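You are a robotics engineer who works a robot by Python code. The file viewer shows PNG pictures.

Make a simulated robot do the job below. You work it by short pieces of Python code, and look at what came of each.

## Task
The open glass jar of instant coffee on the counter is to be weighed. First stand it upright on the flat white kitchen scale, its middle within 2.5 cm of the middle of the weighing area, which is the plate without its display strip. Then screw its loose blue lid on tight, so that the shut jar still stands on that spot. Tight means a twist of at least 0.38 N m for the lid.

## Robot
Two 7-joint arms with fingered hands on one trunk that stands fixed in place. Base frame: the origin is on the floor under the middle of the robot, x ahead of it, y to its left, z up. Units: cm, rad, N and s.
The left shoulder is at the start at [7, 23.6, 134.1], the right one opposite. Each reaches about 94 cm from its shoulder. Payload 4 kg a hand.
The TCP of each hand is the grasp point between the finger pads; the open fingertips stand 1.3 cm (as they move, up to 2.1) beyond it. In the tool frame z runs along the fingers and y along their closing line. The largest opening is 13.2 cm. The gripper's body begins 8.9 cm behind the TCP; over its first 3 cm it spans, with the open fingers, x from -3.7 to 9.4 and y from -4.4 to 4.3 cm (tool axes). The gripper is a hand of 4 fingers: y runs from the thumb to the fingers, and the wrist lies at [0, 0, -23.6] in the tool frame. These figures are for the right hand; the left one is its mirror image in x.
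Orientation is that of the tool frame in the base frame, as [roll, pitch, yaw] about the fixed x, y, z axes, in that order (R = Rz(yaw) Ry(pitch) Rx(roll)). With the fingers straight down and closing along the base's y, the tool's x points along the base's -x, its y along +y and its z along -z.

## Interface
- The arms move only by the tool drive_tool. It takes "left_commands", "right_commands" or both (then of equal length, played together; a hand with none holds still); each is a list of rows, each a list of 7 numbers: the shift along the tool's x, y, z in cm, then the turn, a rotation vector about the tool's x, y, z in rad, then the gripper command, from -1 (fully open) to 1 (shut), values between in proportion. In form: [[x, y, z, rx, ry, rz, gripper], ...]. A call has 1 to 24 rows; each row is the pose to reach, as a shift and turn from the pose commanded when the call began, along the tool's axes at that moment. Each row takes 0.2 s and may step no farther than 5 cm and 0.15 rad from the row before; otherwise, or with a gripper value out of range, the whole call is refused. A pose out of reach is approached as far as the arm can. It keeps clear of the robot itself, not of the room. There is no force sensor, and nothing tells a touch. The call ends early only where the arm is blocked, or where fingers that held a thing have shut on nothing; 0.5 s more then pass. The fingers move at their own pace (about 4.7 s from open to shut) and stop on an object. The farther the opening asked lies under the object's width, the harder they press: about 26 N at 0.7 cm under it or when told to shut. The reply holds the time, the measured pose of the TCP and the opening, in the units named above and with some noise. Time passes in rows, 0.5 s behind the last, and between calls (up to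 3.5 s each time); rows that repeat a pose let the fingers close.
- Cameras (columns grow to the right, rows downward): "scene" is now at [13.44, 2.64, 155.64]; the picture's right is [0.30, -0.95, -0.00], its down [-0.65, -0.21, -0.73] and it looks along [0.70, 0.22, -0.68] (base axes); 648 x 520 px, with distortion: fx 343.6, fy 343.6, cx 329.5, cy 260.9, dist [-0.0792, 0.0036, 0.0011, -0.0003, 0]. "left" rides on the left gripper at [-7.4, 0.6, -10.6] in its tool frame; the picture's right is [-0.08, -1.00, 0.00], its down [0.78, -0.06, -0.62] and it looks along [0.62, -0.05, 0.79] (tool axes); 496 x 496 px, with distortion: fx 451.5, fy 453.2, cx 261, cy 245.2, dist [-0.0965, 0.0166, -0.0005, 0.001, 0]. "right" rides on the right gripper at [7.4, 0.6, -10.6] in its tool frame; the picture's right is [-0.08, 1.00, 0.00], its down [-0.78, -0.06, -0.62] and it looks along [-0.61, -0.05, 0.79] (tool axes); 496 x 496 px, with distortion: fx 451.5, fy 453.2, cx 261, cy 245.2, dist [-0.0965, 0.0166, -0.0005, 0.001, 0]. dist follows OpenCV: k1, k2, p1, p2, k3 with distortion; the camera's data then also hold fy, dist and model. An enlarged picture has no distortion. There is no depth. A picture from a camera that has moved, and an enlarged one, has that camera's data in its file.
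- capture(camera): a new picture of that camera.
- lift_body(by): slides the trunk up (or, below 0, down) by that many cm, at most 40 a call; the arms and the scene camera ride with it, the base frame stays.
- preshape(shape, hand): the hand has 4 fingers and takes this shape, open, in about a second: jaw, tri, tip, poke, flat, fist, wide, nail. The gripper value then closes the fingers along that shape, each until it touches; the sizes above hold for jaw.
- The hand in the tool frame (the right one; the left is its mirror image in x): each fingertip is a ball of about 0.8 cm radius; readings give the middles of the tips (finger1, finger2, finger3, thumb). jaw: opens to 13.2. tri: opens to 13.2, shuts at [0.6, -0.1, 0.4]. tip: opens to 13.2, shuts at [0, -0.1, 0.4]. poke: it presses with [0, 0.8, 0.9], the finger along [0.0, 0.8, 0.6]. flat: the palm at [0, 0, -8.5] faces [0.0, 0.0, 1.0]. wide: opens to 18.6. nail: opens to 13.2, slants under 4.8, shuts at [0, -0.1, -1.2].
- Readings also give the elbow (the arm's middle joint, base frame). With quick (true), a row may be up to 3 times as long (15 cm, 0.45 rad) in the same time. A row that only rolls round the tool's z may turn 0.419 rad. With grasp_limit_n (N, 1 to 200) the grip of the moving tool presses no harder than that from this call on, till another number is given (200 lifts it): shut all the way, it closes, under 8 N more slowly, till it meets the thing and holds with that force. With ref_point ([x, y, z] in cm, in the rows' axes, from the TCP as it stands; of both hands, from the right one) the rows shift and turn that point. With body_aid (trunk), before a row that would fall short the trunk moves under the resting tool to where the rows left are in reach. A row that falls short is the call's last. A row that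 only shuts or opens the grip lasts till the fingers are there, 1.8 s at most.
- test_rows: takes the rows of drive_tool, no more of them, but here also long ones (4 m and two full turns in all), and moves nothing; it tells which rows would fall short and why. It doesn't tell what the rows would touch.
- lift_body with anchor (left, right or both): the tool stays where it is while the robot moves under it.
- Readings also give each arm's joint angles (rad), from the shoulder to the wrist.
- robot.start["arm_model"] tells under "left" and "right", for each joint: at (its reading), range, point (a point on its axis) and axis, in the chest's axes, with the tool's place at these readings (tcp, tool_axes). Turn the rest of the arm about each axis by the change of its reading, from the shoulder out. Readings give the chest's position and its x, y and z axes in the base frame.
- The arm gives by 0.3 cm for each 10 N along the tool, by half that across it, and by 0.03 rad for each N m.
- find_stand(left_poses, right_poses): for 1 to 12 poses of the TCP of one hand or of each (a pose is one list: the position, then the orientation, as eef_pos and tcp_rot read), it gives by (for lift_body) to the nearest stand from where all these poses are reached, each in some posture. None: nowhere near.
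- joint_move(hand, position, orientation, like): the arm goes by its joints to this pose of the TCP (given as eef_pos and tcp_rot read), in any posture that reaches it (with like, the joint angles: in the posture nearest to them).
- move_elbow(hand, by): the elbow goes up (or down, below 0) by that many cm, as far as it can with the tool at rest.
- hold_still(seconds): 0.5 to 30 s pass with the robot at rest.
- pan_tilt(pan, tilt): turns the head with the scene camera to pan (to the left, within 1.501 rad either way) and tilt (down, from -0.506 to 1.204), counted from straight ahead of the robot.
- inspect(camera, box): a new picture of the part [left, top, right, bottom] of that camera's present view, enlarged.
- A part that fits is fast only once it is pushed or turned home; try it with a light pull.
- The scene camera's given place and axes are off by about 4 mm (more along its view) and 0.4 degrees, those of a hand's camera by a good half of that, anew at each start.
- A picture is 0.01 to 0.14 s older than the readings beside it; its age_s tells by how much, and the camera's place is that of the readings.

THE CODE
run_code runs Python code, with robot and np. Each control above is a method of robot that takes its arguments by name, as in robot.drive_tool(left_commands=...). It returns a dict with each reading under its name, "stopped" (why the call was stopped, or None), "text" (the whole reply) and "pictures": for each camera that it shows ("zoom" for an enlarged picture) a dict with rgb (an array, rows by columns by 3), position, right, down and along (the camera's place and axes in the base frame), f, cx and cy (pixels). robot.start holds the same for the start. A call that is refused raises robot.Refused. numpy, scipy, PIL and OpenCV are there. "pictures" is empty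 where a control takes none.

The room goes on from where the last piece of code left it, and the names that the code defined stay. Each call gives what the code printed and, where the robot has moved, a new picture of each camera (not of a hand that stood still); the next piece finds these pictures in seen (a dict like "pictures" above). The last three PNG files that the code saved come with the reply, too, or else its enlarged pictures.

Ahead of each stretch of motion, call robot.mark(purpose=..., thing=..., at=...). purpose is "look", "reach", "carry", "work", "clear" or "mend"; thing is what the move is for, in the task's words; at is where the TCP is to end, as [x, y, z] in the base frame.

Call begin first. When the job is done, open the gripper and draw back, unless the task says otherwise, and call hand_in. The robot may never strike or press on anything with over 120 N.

Request:
begin()

```text
The code runs in /workdir/runs/start0.
clock: 0.0
left_eef_pos: [42.48, 23.52, 116.93]
left_tcp_rot: [3.14, -0.001, 3.14]
left_gripper_width: 13.18
left_shape: jaw
left_fingertips: [[-2.33, 7.44, 0.5], [0.04, 7.47, 0.51], [2.24, 7.31, 0.49], [0.07, -7.62, 0.4]]
left_joint angles: [-0.421, 2.541, 0.576, 2.238, -0.906, 0.585, -1.772]
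left_elbow: [21.44, 41.91, 159.77]
right_eef_pos: [33.1, -6.01, 124.36]
right_tcp_rot: [3.141, -0.001, -3.141]
right_gripper_width: 13.21
right_shape: jaw
right_fingertips: [[2.31, 7.43, 0.58], [-0.01, 7.47, 0.54], [-2.3, 7.4, 0.47], [-0.07, -7.48, 0.41]]
right_joint angles: [2.231, 0.443, -1.457, 2.265, -1.459, 0.703, 1.899]
right_elbow: [32.74, -35.53, 154.52]
trunk travel left (down, up): [-82.0, 12.0]
chest position: [0.36, 0.1, 134.14]
chest axes: [[1.0, 0.0, -0.0028], [0.0, 1.0, -0.0006], [0.0028, 0.0006, 1.0]]
head pan, tilt: [0.309, 0.745]
at 0 s; pictures: scene, right, left
```

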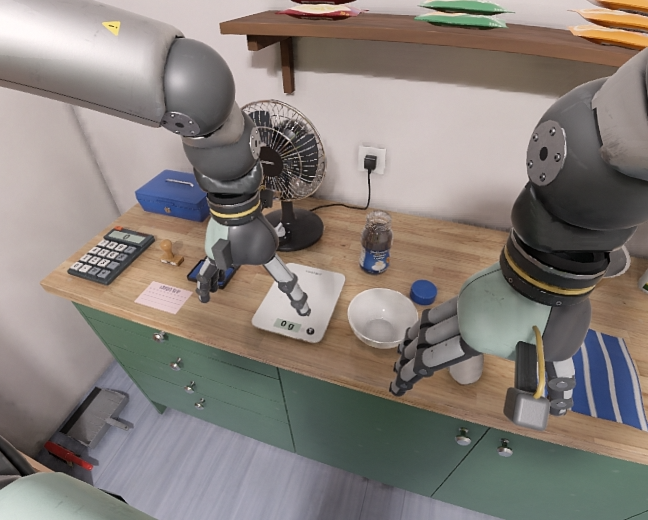

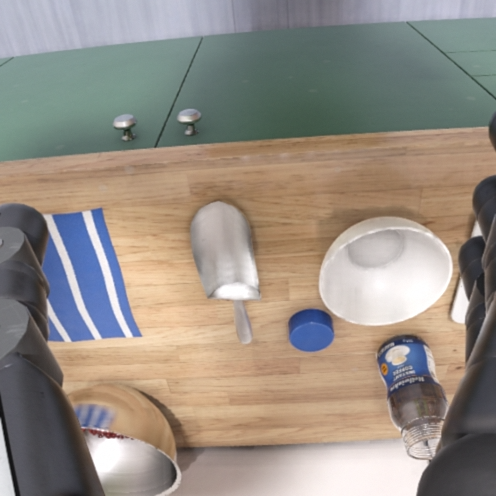

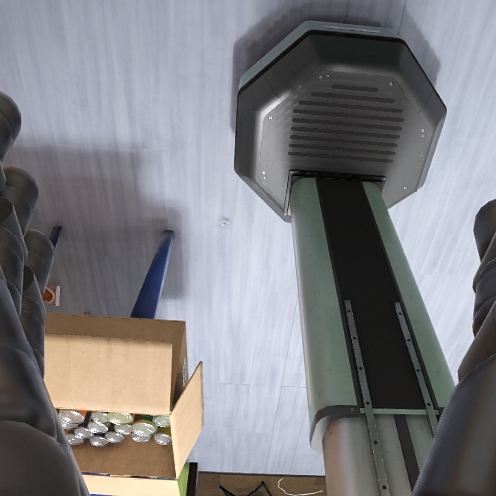

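```python
import json
print(robot.start.keys())
print(robot.start['arm_model'])
for k,p in robot.start['pictures'].items():
    print(k,{a:b for a,b in p.items() if a!='rgb'})
from PIL import Image
z1=robot.inspect(camera='scene',box=[340,195,450,315]); 
z2=robot.inspect(camera='scene',box=[240,245,360,355]); 
z3=robot.inspect(camera='right',box=[270,290,470,480]); 
for z in (z1,z2,z3):
    print(z['text']); print({a:b for a,b in z['pictures']['zoom'].items() if a!='rgb'})
```

```text
dict_keys(['stopped', 'text', 'clock', 'left_eef_pos', 'left_tcp_rot', 'left_gripper_width', 'left_shape', 'left_fingertips', 'left_joint angles', 'left_elbow', 'right_eef_pos', 'right_tcp_rot', 'right_gripper_width', 'right_shape', 'right_fingertips', 'right_joint angles', 'right_elbow', 'trunk travel left (down, up)', 'chest position', 'chest axes', 'head pan, tilt', 'pictures', 'arm_model'])
{'left': {'at': [-0.42045, 2.54068, 0.57648, 2.23769, -0.90583, 0.58521, -1.77151], 'range': [[-1.15192, 2.96706], [-0.40143, 2.56563], [-2.56563, 2.56563], [0.03491, 2.51327], [-1.46608, 1.46608], [-2.00713, 2.00713], [-3.00197, 3.00197]], 'point': [[6.62, 16.15, 0.06], [6.62, 23.48, 0.06], [10.11, 29.37, 7.92], [21.04, 41.69, 26.07], [37.42, 22.53, 13.46], [41.7, 23.4, 6.94], [41.73, 23.4, 1.44]], 'axis': [[0.0, -1.0, -0.0006], [0.9141, 0.0002, -0.4055], [-0.3345, -0.565, -0.7542], [0.3059, 0.6919, -0.654], [-0.8142, -0.1659, -0.5564], [-0.1995, 0.9799, -0.0003], [-0.0048, -0.0007, 1.0]], 'slides': [False, False, False, False, False, False, False], 'tcp': [41.81, 23.41, -16.69], 'tool_axes': [[-1.0, -0.0001, -0.0048], [-0.0001, 1.0, 0.0007], [0.0048, 0.0007, -1.0]]}, 'right': {'at': [2.22966, 0.44331, -1.45718, 2.26631, -1.45857, 0.70372, 1.89927], 'range': [[-1.15192, 2.96706], [-0.40143, 2.56563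], [-2.56563, 2.56563], [0.03491, 2.51327], [-1.46608, 1.46608], [-2.00713, 2.00713], [-3.00197, 3.00197]], 'point': [[6.62, -16.3, 0.04], [6.62, -23.62, 0.03], [14.05, -28.1, 5.82], [32.21, -35.72, 20.41], [27.41, -7.94, 20.06], [32.25, -6.29, 14.11], [32.28, -6.29, 8.61]], 'axis': [[0.0, -1.0, -0.0006], [0.6145, 0.0004, -0.7889], [0.7127, -0.4293, 0.5548], [-0.6489, -0.1028, 0.7539], [0.718, 0.2453, 0.6514], [-0.323, 0.9464, -0.0004], [0.0056, 0.0015, -1.0]], 'slides': [False, False, False, False, False, False, False], 'tcp': [32.38, -6.26, -9.52], 'tool_axes': [[-1.0, -0.0004, -0.0056], [-0.0004, 1.0, 0.0015], [0.0056, 0.0015, -1.0]]}}
scene {'position': array([ 13.44,   2.64, 155.64]), 'right': array([ 3.046e-01, -9.525e-01, -3.000e-04]), 'down': array([-0.6476, -0.2068, -0.7334]), 'along': array([ 0.6985,  0.2236, -0.6798]), 'f': 343.6, 'cx': 329.5, 'cy': 260.9, 'fy': 343.6, 'dist': array([-0.0792,  0.0036,  0.0011, -0.0003,  0.    ]), 'model': 'radial', 'age_s': 0.102}
right {'position': array([ 25.65,  -5.53, 134.84]), 'right': array([0.0771, 0.997 , 0.0011]), 'down': array([ 0.7843, -0.0612,  0.6173]), 'along': array([ 0.6156, -0.0467, -0.7867]), 'f': 451.5, 'cx': 261.0, 'cy': 245.2, 'fy': 453.2, 'dist': array([-0.0965,  0.0166, -0.0005,  0.001 ,  0.    ]), 'model': 'radial', 'age_s': 0.103}
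left {'position': array([ 49.86,  24.25, 127.75]), 'right': array([ 7.830e-02, -9.969e-01, -4.000e-04]), 'down': array([-0.7839, -0.0618,  0.6178]), 'along': array([-0.616 , -0.0481, -0.7863]), 'f': 451.5, 'cx': 261.0, 'cy': 245.2, 'fy': 453.2, 'dist': array([-0.0965,  0.0166, -0.0005,  0.001 ,  0.    ]), 'model': 'radial', 'age_s': 0.087}
4.27 times; it has an f, cx and cy of its own
{'position': array([ 13.44,   2.64, 155.64]), 'right': array([ 3.046e-01, -9.525e-01, -3.000e-04]), 'down': array([-0.6476, -0.2068, -0.7334]), 'along': array([ 0.6985,  0.2236, -0.6798]), 'f': 1468.5, 'cx': 40.4, 'cy': 285.6, 'age_s': 0.102}
4.68 times; it has an f, cx and cy of its own
{'position': array([ 13.44,   2.64, 155.64]), 'right': array([ 3.046e-01, -9.525e-01, -3.000e-04]), 'down': array([-0.6476, -0.2068, -0.7334]), 'along': array([ 0.6985,  0.2236, -0.6798]), 'f': 1607.0, 'cx': 463.7, 'cy': 74.8, 'age_s': 0.102}
2.36 times; it has an f, cx and cy of its own
{'position': array([ 25.65,  -5.53, 134.84]), 'right': array([0.0771, 0.997 , 0.0011]), 'down': array([ 0.7843, -0.0612,  0.6173]), 'along': array([ 0.6156, -0.0467, -0.7867]), 'f': 1066.8, 'cx': -21.3, 'cy': -94.8, 'age_s': 0.103}
at 0 s; pictures: 002_zoom.png, 003_zoom.png, 004_zoom.png
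```

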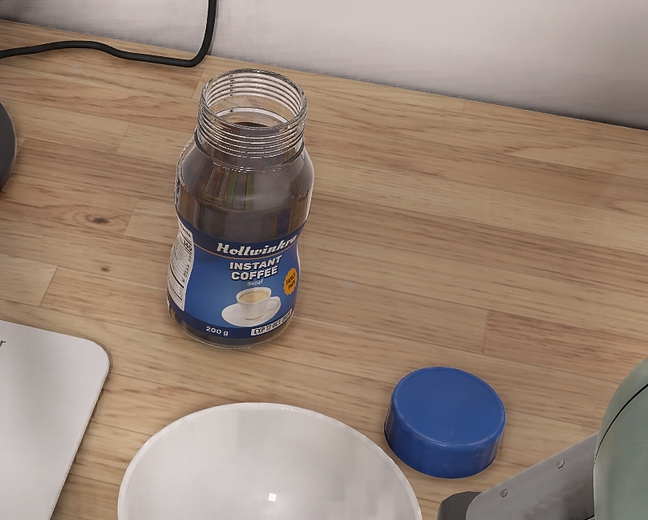

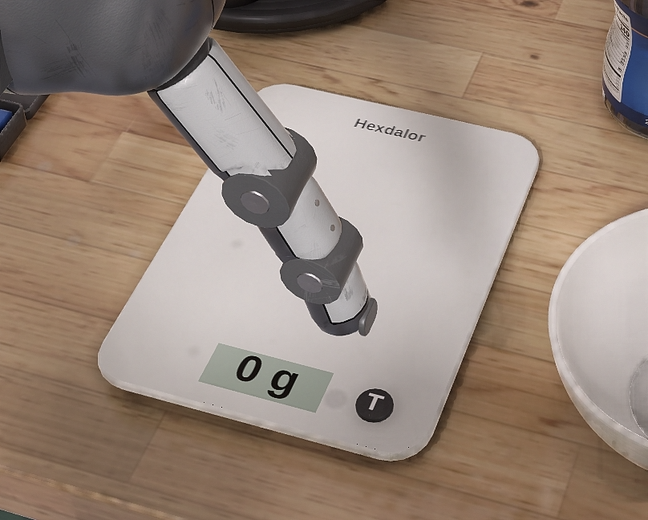

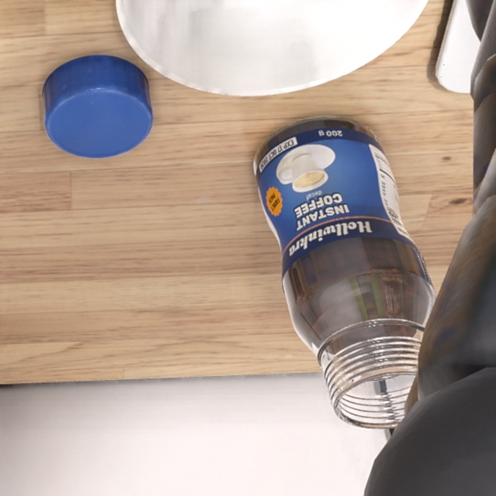

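```python
import cv2
from scipy.spatial.transform import Rotation as Rot
from scipy.optimize import least_squares
def ray(p,u,v):
    if 'dist' in p and p.get('dist') is not None:
        K=np.array([[p['f'],0,p['cx']],[0,p.get('fy',p['f']),p['cy']],[0,0,1]])
        x,y=cv2.undistortPoints(np.array([[[u,v]]],float),K,np.array(p['dist'],float)).ravel()
    else:
        x,y=(u-p['cx'])/p['f'],(v-p['cy'])/p['f']
    d=np.array(p['along'])+x*np.array(p['right'])+y*np.array(p['down'])
    return np.array(p['position'],float),d/np.linalg.norm(d)
def onz(p,u,v,z):
    o,d=ray(p,u,v); return o+d*(z-o[2])/d[2]
def proj(p,X):
    X=np.atleast_2d(X)-np.array(p['position'])
    x=X@p['right']/(X@p['along']); y=X@p['down']/(X@p['along'])
    if p.get('dist') is not None:
        k1,k2,p1,p2,k3=p['dist']; r2=x*x+y*y; s=1+k1*r2+k2*r2*r2+k3*r2**3
        x,y=x*s+2*p1*x*y+p2*(r2+2*x*x), y*s+p1*(r2+2*y*y)+2*p2*x*y
    return np.stack([p['cx']+p['f']*x,p['cy']+p.get('fy',p['f'])*y],1)
def tri(*obs):
    A=np.zeros((3,3));b=np.zeros(3);R=[]
    for p,u,v in obs:
        o,d=ray(p,u,v);M=np.eye(3)-np.outer(d,d);A+=M;b+=M@o;R.append((M,o))
    X=np.linalg.solve(A,b)
    return X,[round(float(np.linalg.norm(M@(X-o))),2) for M,o in R]
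Z1,Z2,Z3=[z['pictures']['zoom'] for z in (z1,z2,z3)]
S0=robot.start['pictures']['scene'];R0=robot.start['pictures']['right']
print('lid top',tri((Z1,448,405),(Z3,100,123)))
print('200g',tri((Z1,217,330),(Z3,330,133)))
print('badge',tri((Z1,290,281),(Z3,274,202)))
print('knob',tri((S0,463,438),(R0,189,117)))
print('towel corner',tri((S0,573,411),(R0,101,208)))
z4=robot.inspect(camera='scene',box=[398,268,448,316])
z5=robot.inspect(camera='right',box=[275,295,347,367])
z6=robot.inspect(camera='scene',box=[345,200,415,280])
Z4,Z5,Z6=[z['pictures']['zoom'] for z in (z4,z5,z6)]
```

```text
lid top (array([74.69693538, -2.16815437, 93.57844531]), [0.04, 0.04])
200g (array([77.87572738, 11.8610469 , 92.49441695]), [0.06, 0.06])
badge (array([80.47619529,  8.14093923, 95.35271213]), [0.08, 0.08])
knob (array([ 47.44933157, -16.54119713,  79.27602259]), [0.08, 0.08])
towel corner (array([  3.98101224,  11.26048878, 170.297695  ]), [0.37, 0.37])
at 0 s; pictures: 005_zoom.png, 006_zoom.png, 007_zoom.png
```

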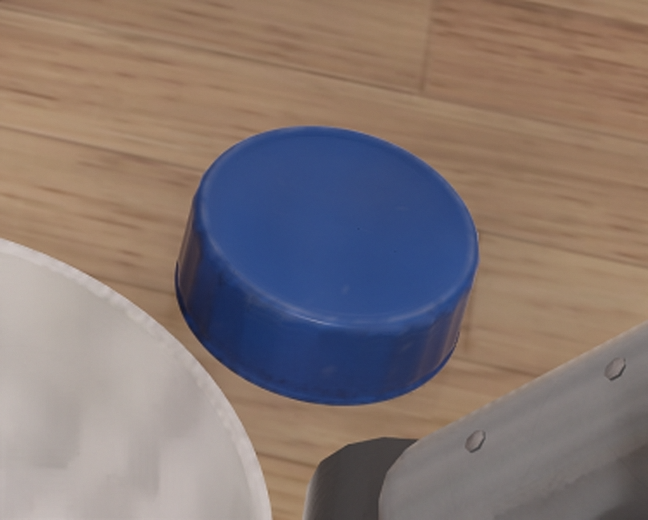

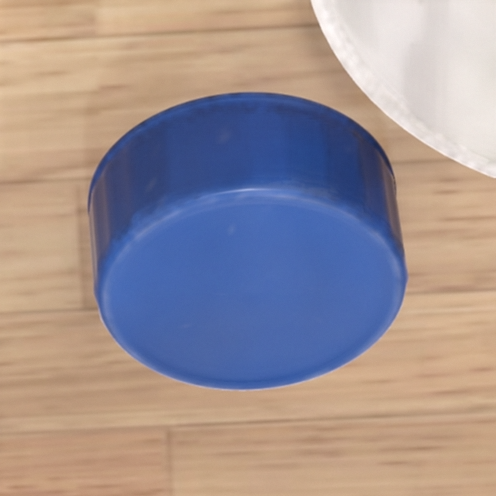

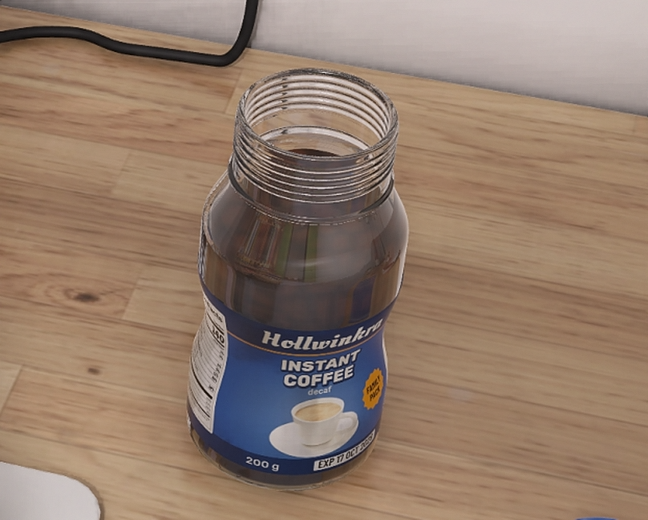

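```python
def topview(p,z,x0,x1,y0,y1,res):
    xs=np.arange(x1,x0,-res); ys=np.arange(y1,y0,-res)
    X,Y=np.meshgrid(xs,ys,indexing='ij')
    uv=proj(p,np.stack([X.ravel(),Y.ravel(),np.full(X.size,z)],1)).astype(np.float32)
    return cv2.remap(np.ascontiguousarray(p['rgb']),uv[:,0].reshape(X.shape),uv[:,1].reshape(X.shape),cv2.INTER_CUBIC)
def zoom(cam,box): return robot.inspect(camera=cam,box=[int(b) for b in box])['pictures']['zoom']
A=zoom('scene',[300,200,560,430]); B=zoom('right',[130,110,490,470])
ta=topview(A,90.5,40,100,-25,25,0.08); tb=topview(B,90.5,40,100,-25,25,0.08)
Image.fromarray(np.hstack([ta,tb])).save('tv.png')
Image.fromarray(topview(S0,90.5,35,105,-50,90,0.125)).save('tv2.png')
```

```text
at 0 s; pictures: tv.png, tv2.png
```

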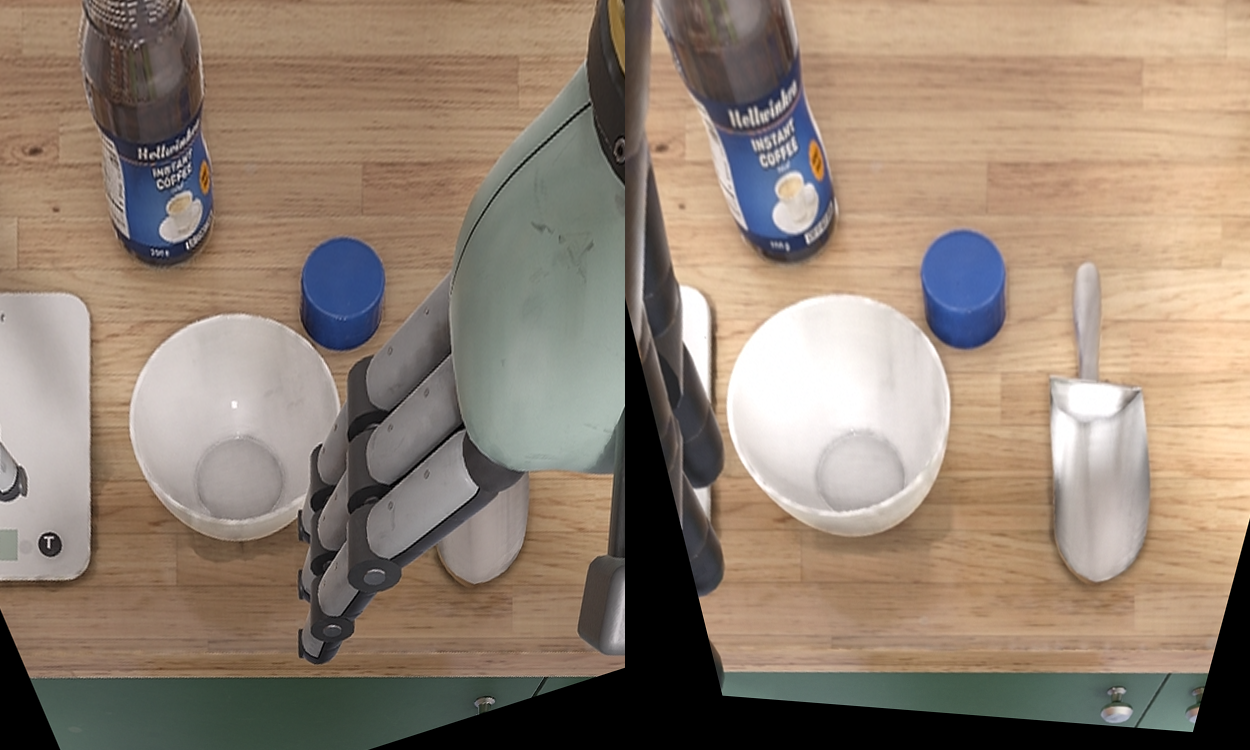

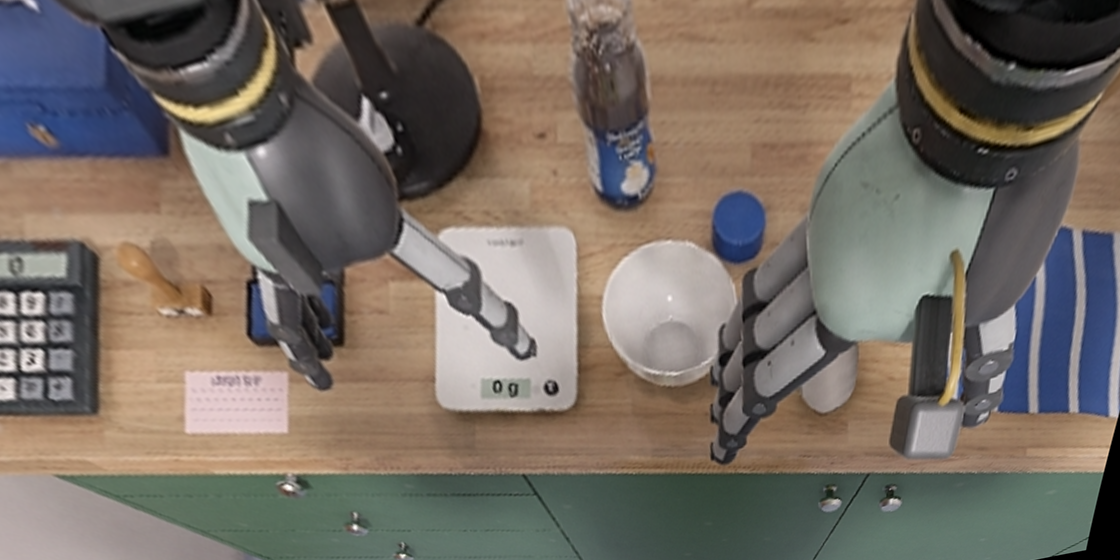

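```python
def hp(im,s=6):
    g=cv2.cvtColor(im,cv2.COLOR_RGB2GRAY).astype(np.float32)
    return cv2.GaussianBlur(g,(0,0),1.5)-cv2.GaussianBlur(g,(0,0),s)
ga,gb=hp(ta),hp(tb)
M=[]
for (u,v) in [(40,150),(45,100),(50,240),(260,60),(350,60),(440,60),(510,70),(260,130),(350,130),(430,130),(260,200),(360,190),(410,210),(260,270),(415,260),(130,580),(190,590),(250,590),(470,620),(520,620),(410,620)]:
    h=26
    T=ga[v-h:v+h,u-h:u+h]; s=12
    I=gb[v-h-s:v+h+s,u-h-s:u+h+s]
    r=cv2.matchTemplate(I,T,cv2.TM_CCOEFF_NORMED); _,mx,_,loc=cv2.minMaxLoc(r)
    print((u,v),round(mx,2),loc[0]-s,loc[1]-s)
    if mx>0.6: M.append((u,v,u+loc[0]-s,v+loc[1]-s))
def W(u,v): return np.array([100-v*.08,25-u*.08,90.5])
def res(q):
    z=q[0]; out=[]
    Ra=Rot.from_rotvec(q[1:4]).as_matrix(); Rb=Rot.from_rotvec(q[7:10]).as_matrix()
    for u,v,u2,v2 in M:
        da=Ra@(W(u,v)-A['position']); oa=A['position']+q[4:7]
        db=Rb@(W(u2,v2)-B['position']); ob=B['position']+q[10:13]
        pa=oa+da*(z-oa[2])/da[2]; pb=ob+db*(z-ob[2])/db[2]
        out+= [(pa-pb)[0]/0.05,(pa-pb)[1]/0.12]
    return np.r_[out,q[1:4]/0.005,q[4:7]/0.3,q[7:10]/0.003,q[10:13]/0.2]
f=least_squares(res,np.r_[90.5,np.zeros(12)],loss='soft_l1')
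print(f.x.round(4), np.sqrt(np.diag(np.linalg.inv(f.jac.T@f.jac)))[0])
```

```text
(40, 150) 0.71 1 -3
(45, 100) 0.39 -1 -3
(50, 240) 0.21 2 -3
(260, 60) 0.91 1 -1
(350, 60) 0.94 0 0
(440, 60) 0.92 0 1
(510, 70) 0.95 -1 2
(260, 130) 0.91 0 -1
(350, 130) 0.93 0 0
(430, 130) 0.93 0 1
(260, 200) 0.94 0 -1
(360, 190) 0.94 0 0
(410, 210) 0.95 0 0
(260, 270) 0.84 0 -2
(415, 260) 0.94 -1 0
(130, 580) 0.9 1 -4
(190, 590) 0.85 -1 -4
(250, 590) 0.96 -1 -3
(470, 620) 0.96 -3 -2
(520, 620) 0.97 -3 -2
(410, 620) 0.93 -3 -3
[ 8.92555e+01  3.70000e-03 -1.30000e-03 -2.40000e-03  7.47000e-02
  8.09000e-02 -8.30000e-03 -1.50000e-03  5.00000e-04  1.00000e-03
 -3.26000e-02 -3.52000e-02  3.70000e-03] 0.871464869001599
at 0 s; pictures: none, as the robot has not moved
```

```python
def circ(p,pts,z):
    P=np.array([onz(p,u,v,z)[:2] for u,v in pts])
    f=least_squares(lambda q:np.hypot(*(P-q[:2]).T)-q[2],np.r_[P.mean(0),3])
    return f.x.round(2),np.abs(f.fun).max().round(2)
zc=90
print('lid bottom',circ(Z4,[(176,278),(188,325),(240,378),(335,405),(410,391),(457,345)],zc), circ(Z5,[(89,205),(115,145),(180,104),(245,92),(330,108),(385,155)],zc))
for z in (92.4,92.7,93):
    print('lid top',z,circ(Z4,[(196,200),(230,147),(310,126),(400,148),(460,200),(477,255),(440,310),(360,326),(270,305),(215,258)],z), circ(Z5,[(98,295),(130,355),(245,390),(350,362),(406,280),(370,220),(255,188),(150,225)],z))
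print('jar bottom',circ(Z6,[(192,440),(215,468),(250,485),(290,490),(335,480),(368,455)],zc+0.5))
for z in (106,107,108,109):
    print('mouth',z,circ(Z6,[(238,112),(262,80),(315,68),(370,82),(398,120),(375,152),(320,162),(262,147)],z))
for z in (91.5,92):
  print('scale',z,[onz(Z2,u,v,z).round(1) for u,v in [(340,92),(480,124),(520,215),(450,390),(360,452),(160,400),(120,315),(200,180),(218,344),(334,373),(375,405)]])
C=lambda u,v:proj(A,W(u,v))[0]
for z in (96,97,98):
  print('bowl',z,circ(A,[C(131,410),C(235,314),C(338,400),C(235,521),C(160,343)],z),circ(B,[proj(B,W(u-625,v))[0] for u,v in [(727,405),(838,294),(950,405),(838,515)]],z))
print('bowl bottom',onz(A,*C(238,478),90.8))
for n,P in [('lid',[75.7,-2.3,92]),('screw',[66,26,108])]:
  for h in ('left','right'):
    for yaw in (0,1.57,3.14,-1.57):
        r=robot.find_stand(**{h+'_poses':[P+[3.14159,0,yaw]]})
        print(n,h,yaw,r['text'])
```

```text
lid bottom (array([75.7 , -2.32,  3.3 ]), np.float64(0.05)) (array([75.93, -2.11,  3.26]), np.float64(0.02))
lid top 92.4 (array([75.86, -2.3 ,  3.18]), np.float64(0.06)) (array([76.18, -2.08,  3.19]), np.float64(0.09))
lid top 92.7 (array([75.57, -2.28,  3.17]), np.float64(0.06)) (array([75.82, -2.1 ,  3.16]), np.float64(0.09))
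lid top 93 (array([75.27, -2.25,  3.15]), np.float64(0.06)) (array([75.47, -2.13,  3.14]), np.float64(0.09))
jar bottom (array([82.37, 11.99,  3.97]), np.float64(0.06))
mouth 106 (array([83.27, 12.07,  3.06]), np.float64(0.07))
mouth 107 (array([81.86, 11.88,  3.  ]), np.float64(0.07))
mouth 108 (array([80.45, 11.69,  2.94]), np.float64(0.07))
mouth 109 (array([79.05, 11.5 ,  2.88]), np.float64(0.07))
scale 91.5 [array([75.8, 30.1, 91.5]), array([75.7, 21.6, 91.5]), array([69.7, 17.5, 91.5]), array([57.7, 17.5, 91.5]), array([53.1, 20.4, 91.5]), array([52.9, 30.7, 91.5]), array([57. , 34.9, 91.5]), array([66.9, 34.9, 91.5]), array([56.9, 29.4, 91.5]), array([57. , 23.2, 91.5]), array([55.8, 20.7, 91.5])]
scale 92 [array([75.3, 29.9, 92. ]), array([75.2, 21.5, 92. ]), array([69.3, 17.4, 92. ]), array([57.4, 17.4, 92. ]), array([52.8, 20.3, 92. ]), array([52.6, 30.4, 92. ]), array([56.7, 34.6, 92. ]), array([66.4, 34.7, 92. ]), array([56.5, 29.2, 92. ]), array([56.6, 23.1, 92. ]), array([55.5, 20.5, 92. ])]
bowl 96 (array([62.14,  5.92,  7.63]), np.float64(0.08)) (array([62.44,  6.25,  7.78]), np.float64(0.04))
bowl 97 (array([61.33,  5.87,  7.5 ]), np.float64(0.08)) (array([61.49,  5.95,  7.58]), np.float64(0.03))
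bowl 98 (array([60.51,  5.81,  7.37]), np.float64(0.08)) (array([60.54,  5.65,  7.38]), np.float64(0.03))
bowl bottom [61.53988347  5.94694974 90.8       ]
lid left 0 by: None
lid left 1.57 by: None
lid left 3.14 by: None
lid left -1.57 by: None
lid right 0 by: None
lid right 1.57 by: None
lid right 3.14 by: None
lid right -1.57 by: None
screw left 0 by: 0.0
screw left 1.57 by: 0.0
screw left 3.14 by: 0.0
screw left -1.57 by: 0.0
screw right 0 by: None
screw right 1.57 by: None
screw right 3.14 by: None
screw right -1.57 by: None
at 0 s; pictures: scene
```

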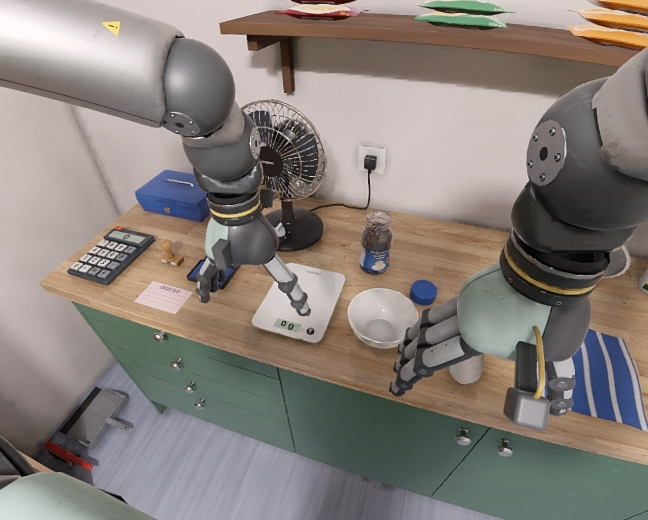

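```python
def Rz(a): return Rot.from_euler('z',a).as_matrix()
def Ry(a): return Rot.from_euler('y',a).as_matrix()
DOWN=np.diag([-1.,1,-1])
def RL(yaw,lean):  # left hand, camera on far side/top; lean from vertical
    return Rz(yaw)@Ry(-lean)@DOWN
def RR(yaw,lean):  # right hand, camera on far side/top
    return RL(yaw,lean)@Rz(np.pi)
def eul(R): return Rot.from_matrix(R).as_euler('xyz').tolist()
def mat(e): return Rot.from_euler('xyz',e).as_matrix()
D=np.deg2rad
for lean in (6,8,10,12,14,16,18,20,24):
    r=robot.find_stand(left_poses=[[75.7,-2.2,92.3]+eul(RL(-0.36,D(lean)))])
    print(lean,r['text'])
print(robot.find_stand(left_poses=[[82,12,100]+eul(RL(-0.2,D(55))),[66.8,26.2,102]+eul(RL(0,D(55)))])['text'])
for yaw in (0,10,20,30):
    print(yaw,robot.find_stand(right_poses=[[66.8,26.2,98]+eul(RR(D(yaw),D(88)))])['text'])
def overlay(p,circles,name,scale=1):
    im=np.ascontiguousarray(p['rgb']).copy()
    if scale!=1: im=cv2.resize(im,None,fx=scale,fy=scale,interpolation=cv2.INTER_CUBIC)
    t=np.linspace(0,2*np.pi,72)
    for (x,y,z,r) in circles:
        uv=(proj(p,np.stack([x+r*np.cos(t),y+r*np.sin(t),np.full(72,z)],1))+0.5)*scale-0.5
        for u,v in uv: cv2.circle(im,(int(round(u)),int(round(v))),1,(0,255,0),-1)
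    if name: Image.fromarray(im).save(name)
    return im
cs=[(82.2,11.95,90+h,r) for h,r in [(1.5,4.1),(5.5,3.8),(10.5,4.1),(13.7,3.1),(16.7,3.0)]]
overlay(Z6,cs,'o1.png');overlay(Z3,cs,'o2.png')
F=zoom('scene',[200,70,380,270]); Image.fromarray(F['rgb']).save('fan.png')
```

```text
6 by: None
8 by: None
10 by: None
12 by: None
14 by: None
16 by: -20.0
18 by: -20.0
20 by: -20.0
24 by: -20.0
by: -10.0
0 by: None
10 by: -10.0
20 by: -10.0
30 by: -30.0
at 0 s; pictures: scene, o1.png, o2.png, fan.png
```

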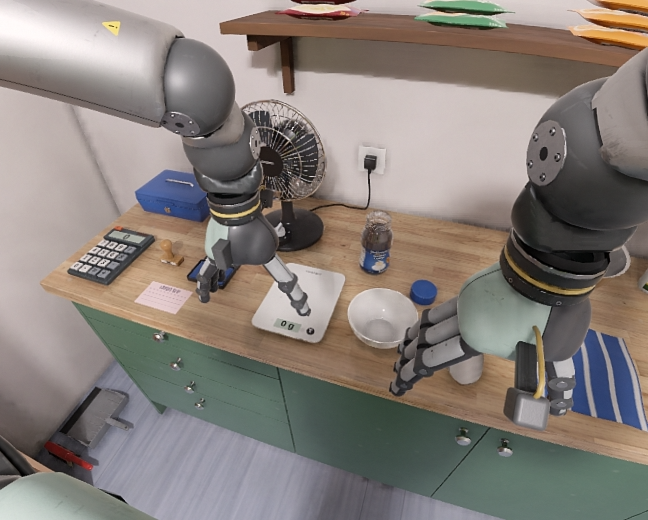

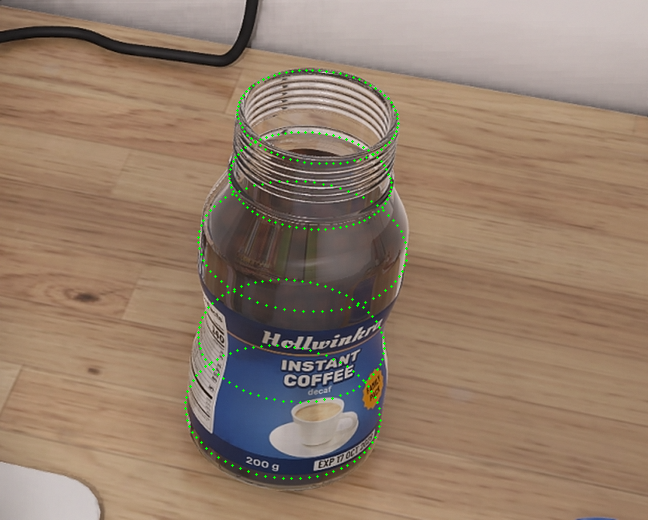

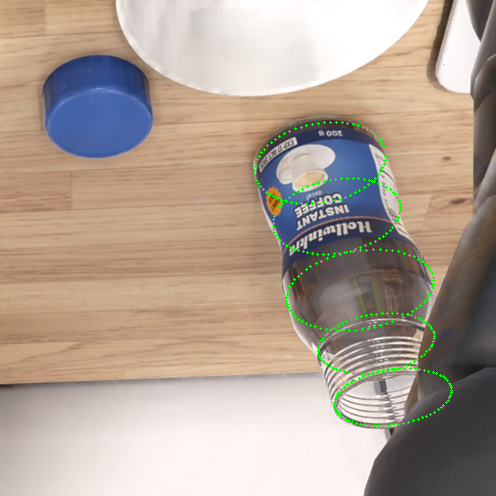

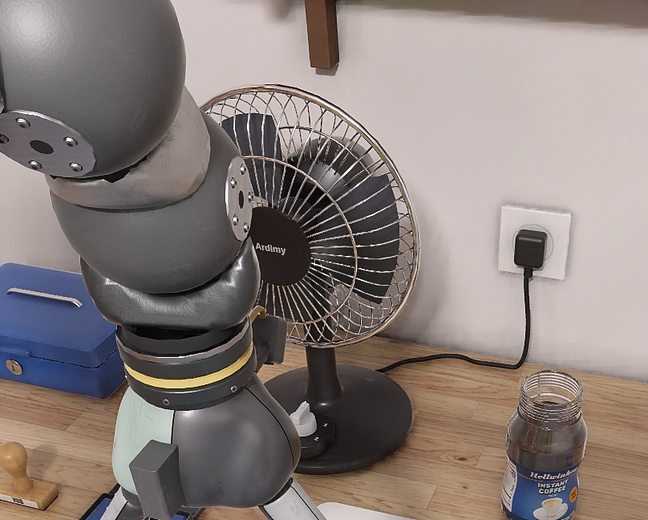

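```python
AM=robot.start['arm_model']
def fk(h,q,chest=None,axes=None):
    m=AM[h];R=np.eye(3);t=np.zeros(3);pts=[]
    for i in range(7):
        p=np.array(m['point'][i]);a=np.array(m['axis'][i]);a=a/np.linalg.norm(a)
        pts.append(R@p+t)
        Ri=Rot.from_rotvec(a*(q[i]-m['at'][i])).as_matrix()
        t=t+R@(p-Ri@p);R=R@Ri
    P=R@np.array(m['tcp'])+t;RT=R@np.array(m['tool_axes']).T
    c=np.array(chest if chest is not None else robot.start['chest position']);Ax=np.array(axes if axes is not None else robot.start['chest axes']).T
    return c+Ax@P,Ax@RT,np.array(pts)@Ax.T+c
for h in ('left','right'):
    P,R,pts=fk(h,robot.start[h+'_joint angles']);print(P.round(2),pts.round(1))
def ik(h,P,R,dz,q0,w=0.02):
    lo,hi=np.array(AM[h]['range']).T
    c=np.array(robot.start['chest position'])+[0,0,dz]
    def f(q):
        p,r,_=fk(h,q,c);return np.r_[p-P,30*Rot.from_matrix(r@R.T).as_rotvec(),w*(q-q0)]
    s=least_squares(f,np.clip(q0,lo+.04,hi-.04),bounds=(lo+.03,hi-.03))
    return s.x,np.linalg.norm(s.fun[:6]),fk(h,s.x,c)[2]
rng=np.random.default_rng(0)
def allik(h,P,R,dz,n=14):
    lo,hi=np.array(AM[h]['range']).T;out=[]
    for i in range(n):
        q,e,pts=ik(h,np.array(P),R,dz,np.array(robot.start[h+'_joint angles']) if i==0 else rng.uniform(lo,hi))
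        if e<0.05 or i==0: out.append((q.round(2),round(e,2),pts[3].round(0)))
    for o in out: print('  ',*o)
print('lid');allik('left',[75.7,-2.2,92.3],RL(-0.36,D(17)),-20)
print('jar');allik('left',[82,12,100],RL(-0.2,D(55)),-20)
print('hold');allik('right',[66.8,26.2,98],RR(D(20),D(88)),-20)
print('screw');allik('left',[66.8,26.2,108],RL(0,0),-20)
print('fan base',circ(F,[(412,415),(395,450),(350,470),(305,474),(375,375)],90.8))
for x in (78,82,86):
    o,d=ray(F,270,247);print('hub',o+d*(x-o[0])/d[0])
    for u,v in [(421,240),(275,84),(320,348)]:
        o,d=ray(F,u,v);print('  rim',(o+d*(x+4-o[0])/d[0]).round(1))
print('wall',onz(F,600,375,90))
for u,v in [(220,25),(430,45),(289,92)]:
    o,d=ray(S0,u,v);print([ (o+d*(x-o[0])/d[0]).round(1) for x in (85,90,105)])
```

```text
[ 42.1   23.52 117.28] [[  7.   16.3 134.2]
 [  7.   23.6 134.2]
 [ 10.5  29.5 142. ]
 [ 21.5  41.8 160.1]
 [ 37.8  22.6 147.5]
 [ 42.1  23.5 140.9]
 [ 42.1  23.5 135.4]]
[ 32.77  -6.14 124.59] [[  7.  -16.2 134.2]
 [  7.  -23.5 134.2]
 [ 14.4 -28.  139.9]
 [ 32.6 -35.6 154.5]
 [ 27.8  -7.8 154.2]
 [ 32.7  -6.2 148.2]
 [ 32.7  -6.2 142.7]]
lid
   [-1.12  2.54  1.11  1.71 -0.76  0.08 -2.35] 17.51 [ 35.  41. 126.]
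   [ 1.77 -0.37  2.42  0.29  1.16  0.7  -0.47] 0.0 [ 40.  13. 118.]
   [ 1.92 -0.23 -2.46  0.68 -0.82  0.75 -2.29] 0.0 [ 39.  14. 123.]
   [ 1.87 -0.24 -2.37  0.59 -0.95  0.71 -2.42] 0.0 [ 39.  13. 122.]
   [ 1.9  -0.23 -2.42  0.65 -0.88  0.73 -2.34] 0.0 [ 39.  14. 123.]
   [ 1.77 -0.37  2.42  0.29  1.16  0.7  -0.47] 0.0 [ 40.  13. 118.]
   [ 1.95 -0.23 -2.54  0.74 -0.7   0.78 -2.17] 0.0 [ 39.  14. 124.]
jar
   [-1.12  2.54  1.01  1.59 -0.51 -0.3  -2.41] 4.38 [ 35.  41. 126.]
   [ 1.91  0.49 -1.99  1.42 -0.65 -0.32 -2.43] 0.0 [ 38.  37. 124.]
   [ 0.82 -0.27  0.02  1.45  0.4  -1.3   1.02] 0.0 [34. 14. 94.]
   [ 1.36  0.5  -1.06  1.37 -0.94 -0.69 -2.97] 0.0 [ 38.  38. 109.]
   [ 1.11  0.36 -0.61  1.36 -0.98 -0.94  2.97] 0.0 [ 38.  34. 102.]
   [ 0.8  -0.17 -0.03  1.47  0.03 -1.32  1.43] 0.0 [34. 18. 93.]
   [ 0.84 -0.02 -0.09  1.44 -0.51 -1.29  2.03] 0.0 [35. 23. 93.]
   [ 1.11  0.36 -0.61  1.36 -0.98 -0.94  2.97] 0.0 [ 38.  34. 102.]
hold
   [ 1.4  -0.14 -1.91  1.36  0.49 -1.16  2.97] 0.0 [ 40. -16. 107.]
   [ 0.57 -0.37 -1.    1.33  0.72 -0.49  1.56] 0.0 [25. -8. 89.]
   [ 0.57 -0.37 -1.    1.33  0.72 -0.49  1.56] 0.0 [25. -8. 89.]
   [ 0.94 -0.19 -1.45  1.31  0.83 -0.82  2.09] 0.0 [ 34. -14.  95.]
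   [ 1.83 -0.37 -2.19  1.35 -0.57 -1.13 -1.89] 0.0 [ 38.  -9. 121.]
   [ 1.52 -0.16 -1.99  1.39  0.24 -1.2  -2.97] 0.0 [ 41. -15. 111.]
screw
   [-0.89  2.54  1.08  1.33 -1.44  0.52 -2.47] 7.26 [ 31.  41. 132.]
fan base (array([90.02, 40.29, 10.67]), np.float64(0.11))
hub [ 78.          38.22796473 119.41412459]
  rim [ 82.   25.2 120.2]
  rim [ 82.   37.9 132.2]
  rim [ 82.   36.2 106.6]
hub [ 82.          40.43291918 117.16964656]
  rim [ 86.   26.5 118.1]
  rim [ 86.   40.  130.8]
  rim [ 86.   38.2 103.7]
hub [ 86.          42.63787362 114.92516853]
  rim [ 90.   27.8 116. ]
  rim [ 90.   42.  129.4]
  rim [ 90.   40.1 100.9]
wall [110.52515267   9.62078214  90.        ]
[array([ 85. ,  49.2, 145.6]), array([ 90. ,  52.4, 144.9]), array([105. ,  62.2, 142.8])]
[array([ 85. ,   6.7, 144. ]), array([ 90. ,   6.9, 143.2]), array([105. ,   7.8, 140.7])]
[array([ 85. ,  34.7, 133.1]), array([ 90. ,  36.9, 131.5]), array([105. ,  43.7, 126.8])]
at 0 s; pictures: none, as the robot has not moved
```

```python
def ik3(h,P,R,dz,q0,j3):
    c=np.array(robot.start['chest position'])+[0,0,dz]
    def mk(x): return np.r_[x[:2],j3,x[2:]]
    def f(x):
        p,r,_=fk(h,mk(x),c);return np.r_[p-P,30*Rot.from_matrix(r@R.T).as_rotvec()]
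    s=least_squares(f,np.r_[q0[:2],q0[3:]],method='lm',max_nfev=300)
    q=mk(s.x);lo,hi=np.array(AM[h]['range']).T
    return q,np.linalg.norm(s.fun),fk(h,q,c)[2],np.minimum(q-lo,hi-q).min()
def sweep(h,P,R,dz,q0,j3s):
    q=np.array(q0,float)
    for j3 in j3s:
        q1,e,pts,mg=ik3(h,np.array(P),R,dz,q,j3)
        if e<0.05: q=q1
        print('   ',q1.round(2),'err',round(e,2),'elb',pts[3].round(0),'margin',round(mg,2))
for dz in (0,-5,-10,-15):
    print('screw',dz);sweep('left',[66.8,26.2,108],RL(0,0),dz,[2,.3,-2.5,1.2,-.7,.6,-2.2],[-2.5,-2.3,-2.1,-1.9])
for dz in (0,-10):
  for yaw in (20,30):
    print('hold',dz,yaw);sweep('right',[66.8,26.2,98.5],RR(D(yaw),D(86)),dz,[1.52,-.16,-1.99,1.39,.24,-1.2,-2.97],[-2.3,-2.0,-1.7,-1.4,-1.1])
```

```text
screw 0
    [ 2.03  0.31 -2.5   1.15 -1.01  0.7  -2.3 ] err 0.0 elb [ 38.  32. 147.] margin 0.07
    [ 1.95  0.36 -2.3   1.08 -1.21  0.59 -2.44] err 0.0 elb [ 39.  33. 145.] margin 0.26
    [ 1.87  0.39 -2.1   1.01 -1.37  0.45 -2.55] err 0.0 elb [ 39.  34. 142.] margin 0.1
    [ 1.79  0.41 -1.9   0.94 -1.49  0.3  -2.63] err 0.0 elb [ 40.  35. 140.] margin -0.03
screw -5
    [ 2.11  0.29 -2.5   1.13 -1.09  0.78 -2.36] err 0.0 elb [ 37.  32. 144.] margin 0.07
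    [ 2.02  0.33 -2.3   1.04 -1.3   0.65 -2.5 ] err 0.0 elb [ 38.  33. 142.] margin 0.17
    [ 1.94  0.36 -2.1   0.96 -1.46  0.5  -2.61] err 0.0 elb [ 39.  33. 140.] margin 0.01
    [ 1.86  0.38 -1.9   0.88 -1.58  0.35 -2.68] err 0.0 elb [ 39.  34. 138.] margin -0.11
screw -10
    [ 2.16  0.26 -2.5   1.05 -1.2   0.86 -2.46] err 0.0 elb [ 37.  31. 141.] margin 0.07
    [ 2.08  0.29 -2.3   0.95 -1.41  0.72 -2.61] err 0.0 elb [ 38.  31. 139.] margin 0.05
    [ 2.    0.31 -2.1   0.85 -1.57  0.55 -2.71] err 0.0 elb [ 38.  32. 137.] margin -0.1
    [ 1.92  0.32 -1.9   0.77 -1.68  0.38 -2.77] err 0.0 elb [ 39.  32. 135.] margin -0.21
screw -15
    [ 2.18  0.19 -2.5   0.89 -1.38  0.94 -2.65] err 0.0 elb [ 37.  28. 137.] margin 0.07
    [ 2.09  0.2  -2.3   0.73 -1.6   0.77 -2.82] err 0.0 elb [ 38.  28. 134.] margin -0.14
    [ 2.01  0.2  -2.1   0.59 -1.74  0.58 -2.92] err 0.0 elb [ 39.  28. 133.] margin -0.27
    [ 1.96  0.19 -1.9   0.45 -1.82  0.38 -2.99] err 0.0 elb [ 39.  27. 131.] margin -0.36
hold 0 20
    [ 1.16 -0.33 -2.3   0.89  0.51 -1.02 -2.97] err 0.0 elb [ 35. -10. 119.] margin 0.03
    [ 0.95 -0.29 -2.    0.81  0.76 -0.79 -3.47] err 0.0 elb [ 33. -11. 114.] margin -0.47
    [ 0.79 -0.3  -1.7   0.78  0.82 -0.55 -3.8 ] err 0.0 elb [ 30. -10. 111.] margin -0.8
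    [ 0.64 -0.33 -1.4   0.79  0.8  -0.33 -4.09] err 0.0 elb [ 27.  -9. 109.] margin -1.08
    [ 0.51 -0.38 -1.1   0.83  0.71 -0.13 -4.37] err 0.0 elb [ 23.  -8. 108.] margin -1.37
hold 0 30
    [ 1.18 -0.24 -2.3   0.96  0.61 -0.82 -3.05] err 0.0 elb [ 37. -13. 120.] margin -0.05
    [ 1.   -0.18 -2.    0.94  0.69 -0.63 -3.43] err 0.0 elb [ 35. -15. 115.] margin -0.43
    [ 0.84 -0.16 -1.7   0.94  0.69 -0.44 -3.74] err 0.0 elb [ 32. -15. 111.] margin -0.74
    [ 0.68 -0.18 -1.4   0.96  0.62 -0.27 -4.04] err 0.0 elb [ 28. -14. 108.] margin -1.03
    [ 0.52 -0.23 -1.1   0.99  0.49 -0.14 -4.33] err 0.0 elb [ 25. -13. 106.] margin -1.33
hold -10 20
    [ 1.6  -0.37 -2.3   1.23 -0.23 -1.17 -2.19] err 0.0 elb [ 39.  -9. 123.] margin 0.03
    [ 1.22 -0.19 -2.    1.18  0.64 -1.05 -3.39] err 0.0 elb [ 38. -14. 112.] margin -0.38
    [ 0.97 -0.19 -1.7   1.14  0.81 -0.82 -3.87] err 0.0 elb [ 34. -14. 105.] margin -0.87
    [ 0.75 -0.23 -1.4   1.14  0.81 -0.6  -4.21] err 0.0 elb [ 30. -13. 100.] margin -1.21
    [ 0.55 -0.32 -1.1   1.16  0.72 -0.39 -4.53] err 0.0 elb [ 25. -10.  98.] margin -1.52
hold -10 30
    [ 1.52 -0.2  -2.3   1.3   0.36 -1.01 -2.77] err 0.0 elb [ 40. -14. 121.] margin 0.2
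    [ 1.26 -0.09 -2.    1.27  0.57 -0.86 -3.34] err 0.0 elb [ 39. -18. 112.] margin -0.34
    [ 1.02 -0.06 -1.7   1.26  0.62 -0.7  -3.73] err 0.0 elb [ 36. -18. 106.] margin -0.73
    [ 0.8  -0.09 -1.4   1.27  0.58 -0.54 -4.06] err 0.0 elb [ 32. -17. 101.] margin -1.06
    [ 0.59 -0.17 -1.1   1.28  0.48 -0.41 -4.38] err 0.0 elb [ 27. -15.  97.] margin -1.38
at 0 s; pictures: none, as the robot has not moved
```

```python
from scipy.spatial.transform import Slerp
from scipy.interpolate import PchipInterpolator
last=robot.start
CMD={h:(np.array(last[h+'_eef_pos'],float),mat(last[h+'_tcp_rot'])) for h in ('left','right')}
G={'left':-1.0,'right':-1.0}
def gv(w): return float(np.clip(1-2*w/13.2,-1,1))
def path(h,wps,v=3.0,w=0.11,n=None,ease=True,start=None):
    P0,R0=start if start is not None else CMD[h]
    Ps=[P0]+[np.array(a[0],float) for a in wps];Rs=[R0]+[a[1] for a in wps];gs=[G[h]]+[a[2] for a in wps]
    d=[max(np.linalg.norm(Ps[i+1]-Ps[i])/v,Rot.from_matrix(Rs[i+1]@Rs[i].T).magnitude()/w,0.3) for i in range(len(wps))]
    s=np.r_[0,np.cumsum(d)]
    if n is None: n=max(2,int(np.ceil(s[-1]*(1.2 if ease else 1))))
    t=np.arange(1,n+1)/n
    if ease: t=0.5*t+0.5*(3*t*t-2*t**3)
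    t=np.clip(t*s[-1],0,s[-1])
    PP=PchipInterpolator(s,np.array(Ps))(t);RS=Slerp(s,Rot.from_matrix(Rs))(t).as_matrix();gg=np.interp(t,s,gs)
    return list(zip(PP,RS,gg))
def rows(h,poses):
    P0,R0=CMD[h]
    return [[float(x) for x in np.r_[R0.T@(P-P0),Rot.from_matrix(R0.T@R).as_rotvec(),g]] for P,R,g in poses]
def test(**kw):
    r=robot.test_rows(**{h+'_commands':rows(h,p) for h,p in kw.items()});print(r['text']);return r
def show(r,hs=('left','right')):
    print('t',r['clock'],'stopped',r['stopped'],'chest',r['chest position'])
    for h in hs:
        P,R=CMD[h];Pm=np.array(r[h+'_eef_pos']);Rm=mat(r[h+'_tcp_rot'])
        print(h,Pm,'dP',(Pm-P).round(2),'dR',Rot.from_matrix(Rm@R.T).as_rotvec().round(4),'w',r[h+'_gripper_width'],'q',r[h+'_joint angles'],'elb',r[h+'_elbow'])
def go(opts=None,quiet=False,**kw):
    global last
    r=robot.drive_tool(**{h+'_commands':rows(h,p) for h,p in kw.items()},**(opts or {}))
    for h,p in kw.items(): CMD[h]=(p[-1][0].copy(),p[-1][1].copy());G[h]=float(p[-1][2])
    last=r
    if not quiet: show(r,list(kw))
    if r['stopped']: print(r['text'])
    return r
JAR=np.array([82.3,12.0,90.]);Rj=RL(-0.17,D(55))
pre=JAR+[0,0,9.5]-16*Rj[:,2];print(pre)
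test(left=[(pre,Rj,-1),(JAR+[0,0,9.5],Rj,-1),(np.array([66.8,26.2,103]),RL(0,D(55)),-1)])
for dz in (0,-10,-20):
    print('jar',dz);sweep('left',JAR+[0,0,9.5],Rj,dz,[1.9,.5,-2,1.4,-.65,-.3,-2.4],[-2.4,-2.1,-1.8])
    print('scale',dz);sweep('left',[66.8,26.2,101],RL(0,D(55)),dz,[1.9,.5,-2,1.4,-.65,-.3,-2.4],[-2.4,-2.1,-1.8])
print('pre');sweep('left',pre,Rj,0,[1.9,.5,-2,1.4,-.65,-.3,-2.4],[-2.4,-2.1,-1.8])
```

```text
[ 69.38249957  14.21737707 108.67722298]
left hand would fall short: row 2, 3 (row 2: joint 1, 2 at its end (1 is at the shoulder); short by 15.3 cm and 0.0 rad; another posture of the arm reaches the last pose; with body_aid the robot looks for a place from which the rows are in reach)
left fingertips at the last pose, as now bent (base frame): [[68.4, 33.6, 104.8], [67.1, 33.6, 102.9], [65.8, 33.6, 101.0], [67.0, 18.6, 103.0]]
jar 0
    [ 1.69  0.29 -2.4   1.26 -0.22 -0.42 -2.29] err 0.0 elb [ 41.  31. 136.] margin 0.17
    [ 1.55  0.4  -2.1   1.25 -0.29 -0.47 -2.56] err 0.0 elb [ 40.  35. 132.] margin 0.45
    [ 1.39  0.47 -1.8   1.25 -0.34 -0.53 -2.8 ] err 0.0 elb [ 39.  37. 128.] margin 0.2
scale 0
    [ 1.81  0.85 -2.4   1.94 -0.22 -0.81 -2.47] err 0.0 elb [ 31.  48. 138.] margin 0.17
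    [ 1.6   0.96 -2.1   1.94 -0.27 -0.83 -2.64] err 0.0 elb [ 29.  51. 133.] margin 0.36
    [ 1.36  1.02 -1.8   1.94 -0.32 -0.85 -2.78] err 0.0 elb [ 27.  52. 129.] margin 0.22
jar -10
    [ 1.91  0.32 -2.4   1.39 -0.35 -0.35 -2.2 ] err 0.0 elb [ 39.  32. 133.] margin 0.17
    [ 1.76  0.44 -2.1   1.38 -0.47 -0.42 -2.43] err 0.0 elb [ 39.  36. 129.] margin 0.47
    [ 1.59  0.51 -1.8   1.37 -0.55 -0.51 -2.65] err 0.0 elb [ 39.  38. 124.] margin 0.36
scale -10
    [ 2.1   0.86 -2.4   2.05 -0.52 -0.7  -2.24] err 0.0 elb [ 29.  49. 134.] margin 0.17
    [ 1.89  0.98 -2.1   2.04 -0.64 -0.74 -2.36] err 0.0 elb [ 28.  51. 129.] margin 0.47
    [ 1.66  1.04 -1.8   2.04 -0.73 -0.78 -2.45] err 0.0 elb [ 27.  52. 125.] margin 0.48
jar -20
    [ 2.11  0.32 -2.4   1.43 -0.45 -0.22 -2.13] err 0.0 elb [ 37.  32. 130.] margin 0.17
    [ 1.96  0.44 -2.1   1.41 -0.61 -0.31 -2.33] err 0.0 elb [ 38.  36. 125.] margin 0.47
    [ 1.79  0.51 -1.8   1.39 -0.74 -0.41 -2.52] err 0.0 elb [ 38.  38. 120.] margin 0.48
scale -20
    [ 2.37  0.84 -2.4   2.08 -0.73 -0.51 -2.08] err 0.0 elb [ 26.  48. 130.] margin 0.17
    [ 2.16  0.95 -2.1   2.07 -0.89 -0.56 -2.17] err 0.0 elb [ 26.  50. 125.] margin 0.45
    [ 1.93  1.01 -1.8   2.06 -1.01 -0.61 -2.23] err 0.0 elb [ 27.  51. 121.] margin 0.45
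pre
    [ 2.02  0.55 -2.4   1.92 -0.41 -0.67 -2.18] err 0.0 elb [ 36.  40. 145.] margin 0.17
    [ 1.82  0.7  -2.1   1.91 -0.54 -0.72 -2.36] err 0.0 elb [ 35.  44. 140.] margin 0.47
    [ 1.59  0.78 -1.8   1.91 -0.64 -0.77 -2.51] err 0.0 elb [ 34.  46. 134.] margin 0.49
at 0 s; pictures: scene
```

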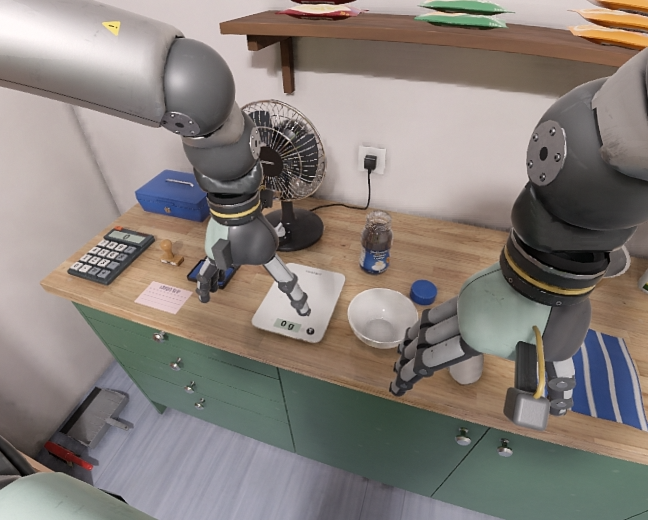

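```python
pre=np.array([64.5,16.0,112.0]);Rpre=RL(-0.14,D(48))
qp,e,pts,mg=ik3('left',pre,Rpre,0,np.array([1.9,.65,-2.2,1.9,-.5,-.7,-2.3]),-2.2);print(qp.round(2),e,mg)
q0=np.array(robot.start['left_joint angles'])
for t in np.linspace(0,1,9):
    P,R,pts=fk('left',q0+(qp-q0)*t);print(P.round(0),R[:,2].round(2),pts[3].round(0),pts[5].round(0))
```

```text
[ 2.06  0.69 -2.2   2.06 -0.77 -0.57 -2.06] 4.904593259767721e-14 0.3656299999999999
[ 42.  24. 117.] [ 0.  0. -1.] [ 21.  42. 160.] [ 42.  24. 141.]
[ 46.  34. 120.] [ 0.25 -0.08 -0.97] [ 13.  49. 158.] [ 40.  36. 143.]
[ 47.  40. 119.] [ 0.43 -0.15 -0.89] [  7.  54. 151.] [ 37.  44. 141.]
[ 49.  41. 116.] [ 0.53 -0.24 -0.81] [  5.  57. 143.] [ 37.  47. 135.]
[ 53.  36. 112.] [ 0.57 -0.33 -0.75] [  9.  58. 135.] [ 39.  44. 129.]
[ 56.  27. 109.] [ 0.57 -0.4  -0.72] [ 16.  57. 131.] [ 43.  37. 126.]
[ 59.  19. 109.] [ 0.56 -0.4  -0.72] [ 24.  54. 132.] [ 45.  28. 126.]
[ 61.  14. 109.] [ 0.61 -0.3  -0.73] [ 30.  49. 138.] [ 46.  22. 126.]
[ 64.  16. 112.] [ 0.74 -0.1  -0.67] [ 33.  44. 146.] [ 47.  18. 128.]
at 0 s; pictures: none, as the robot has not moved
```

```python
robot.mark(purpose='reach',thing='open glass jar of instant coffee',at=[82.0,12.0,99.5])
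last=robot.joint_move(hand='left',position=pre.tolist(),orientation=eul(Rpre),like=qp.tolist())
CMD['left']=(pre.copy(),Rpre.copy());print(last['text']);show(last)
```

```text
clock: 6.4
left_eef_pos: [64.58, 15.95, 111.87]
left_tcp_rot: [3.14, 0.832, 2.999]
left_gripper_width: 13.19
left_shape: jaw
left_fingertips: [[-2.33, 7.44, 0.5], [0.04, 7.47, 0.51], [2.24, 7.31, 0.49], [0.07, -7.62, 0.4]]
left_joint angles: [2.042, 0.71, -2.15, 2.072, -0.813, -0.572, -2.065]
left_elbow: [32.56, 44.28, 145.08]
right_eef_pos: [33.11, -6.03, 124.37]
right_tcp_rot: [3.141, -0.002, -3.141]
right_gripper_width: 13.21
right_shape: jaw
right_fingertips: [[2.31, 7.43, 0.58], [-0.01, 7.47, 0.54], [-2.3, 7.4, 0.47], [-0.07, -7.48, 0.41]]
right_joint angles: [2.231, 0.443, -1.456, 2.267, -1.459, 0.705, 1.901]
right_elbow: [32.74, -35.53, 154.52]
trunk travel left (down, up): [-82.0, 12.0]
chest position: [0.54, 0.03, 134.04]
chest axes: [[1.0, 0.0, -0.0033], [0.0, 1.0, -0.0005], [0.0033, 0.0005, 1.0]]
head pan, tilt: [0.309, 0.745]
t 6.4 stopped None chest [0.54, 0.03, 134.04]
left [ 64.58  15.95 111.87] dP [ 0.08 -0.05 -0.13] dR [ 0.0019  0.0056 -0.0014] w 13.19 q [2.042, 0.71, -2.15, 2.072, -0.813, -0.572, -2.065] elb [32.56, 44.28, 145.08]
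right [ 33.11  -6.03 124.37] dP [ 0.01 -0.02  0.01] dR [-0.     0.001  0.   ] w 13.21 q [2.231, 0.443, -1.456, 2.267, -1.459, 0.705, 1.901] elb [32.74, -35.53, 154.52]
at 6 s; pictures: scene, left
```

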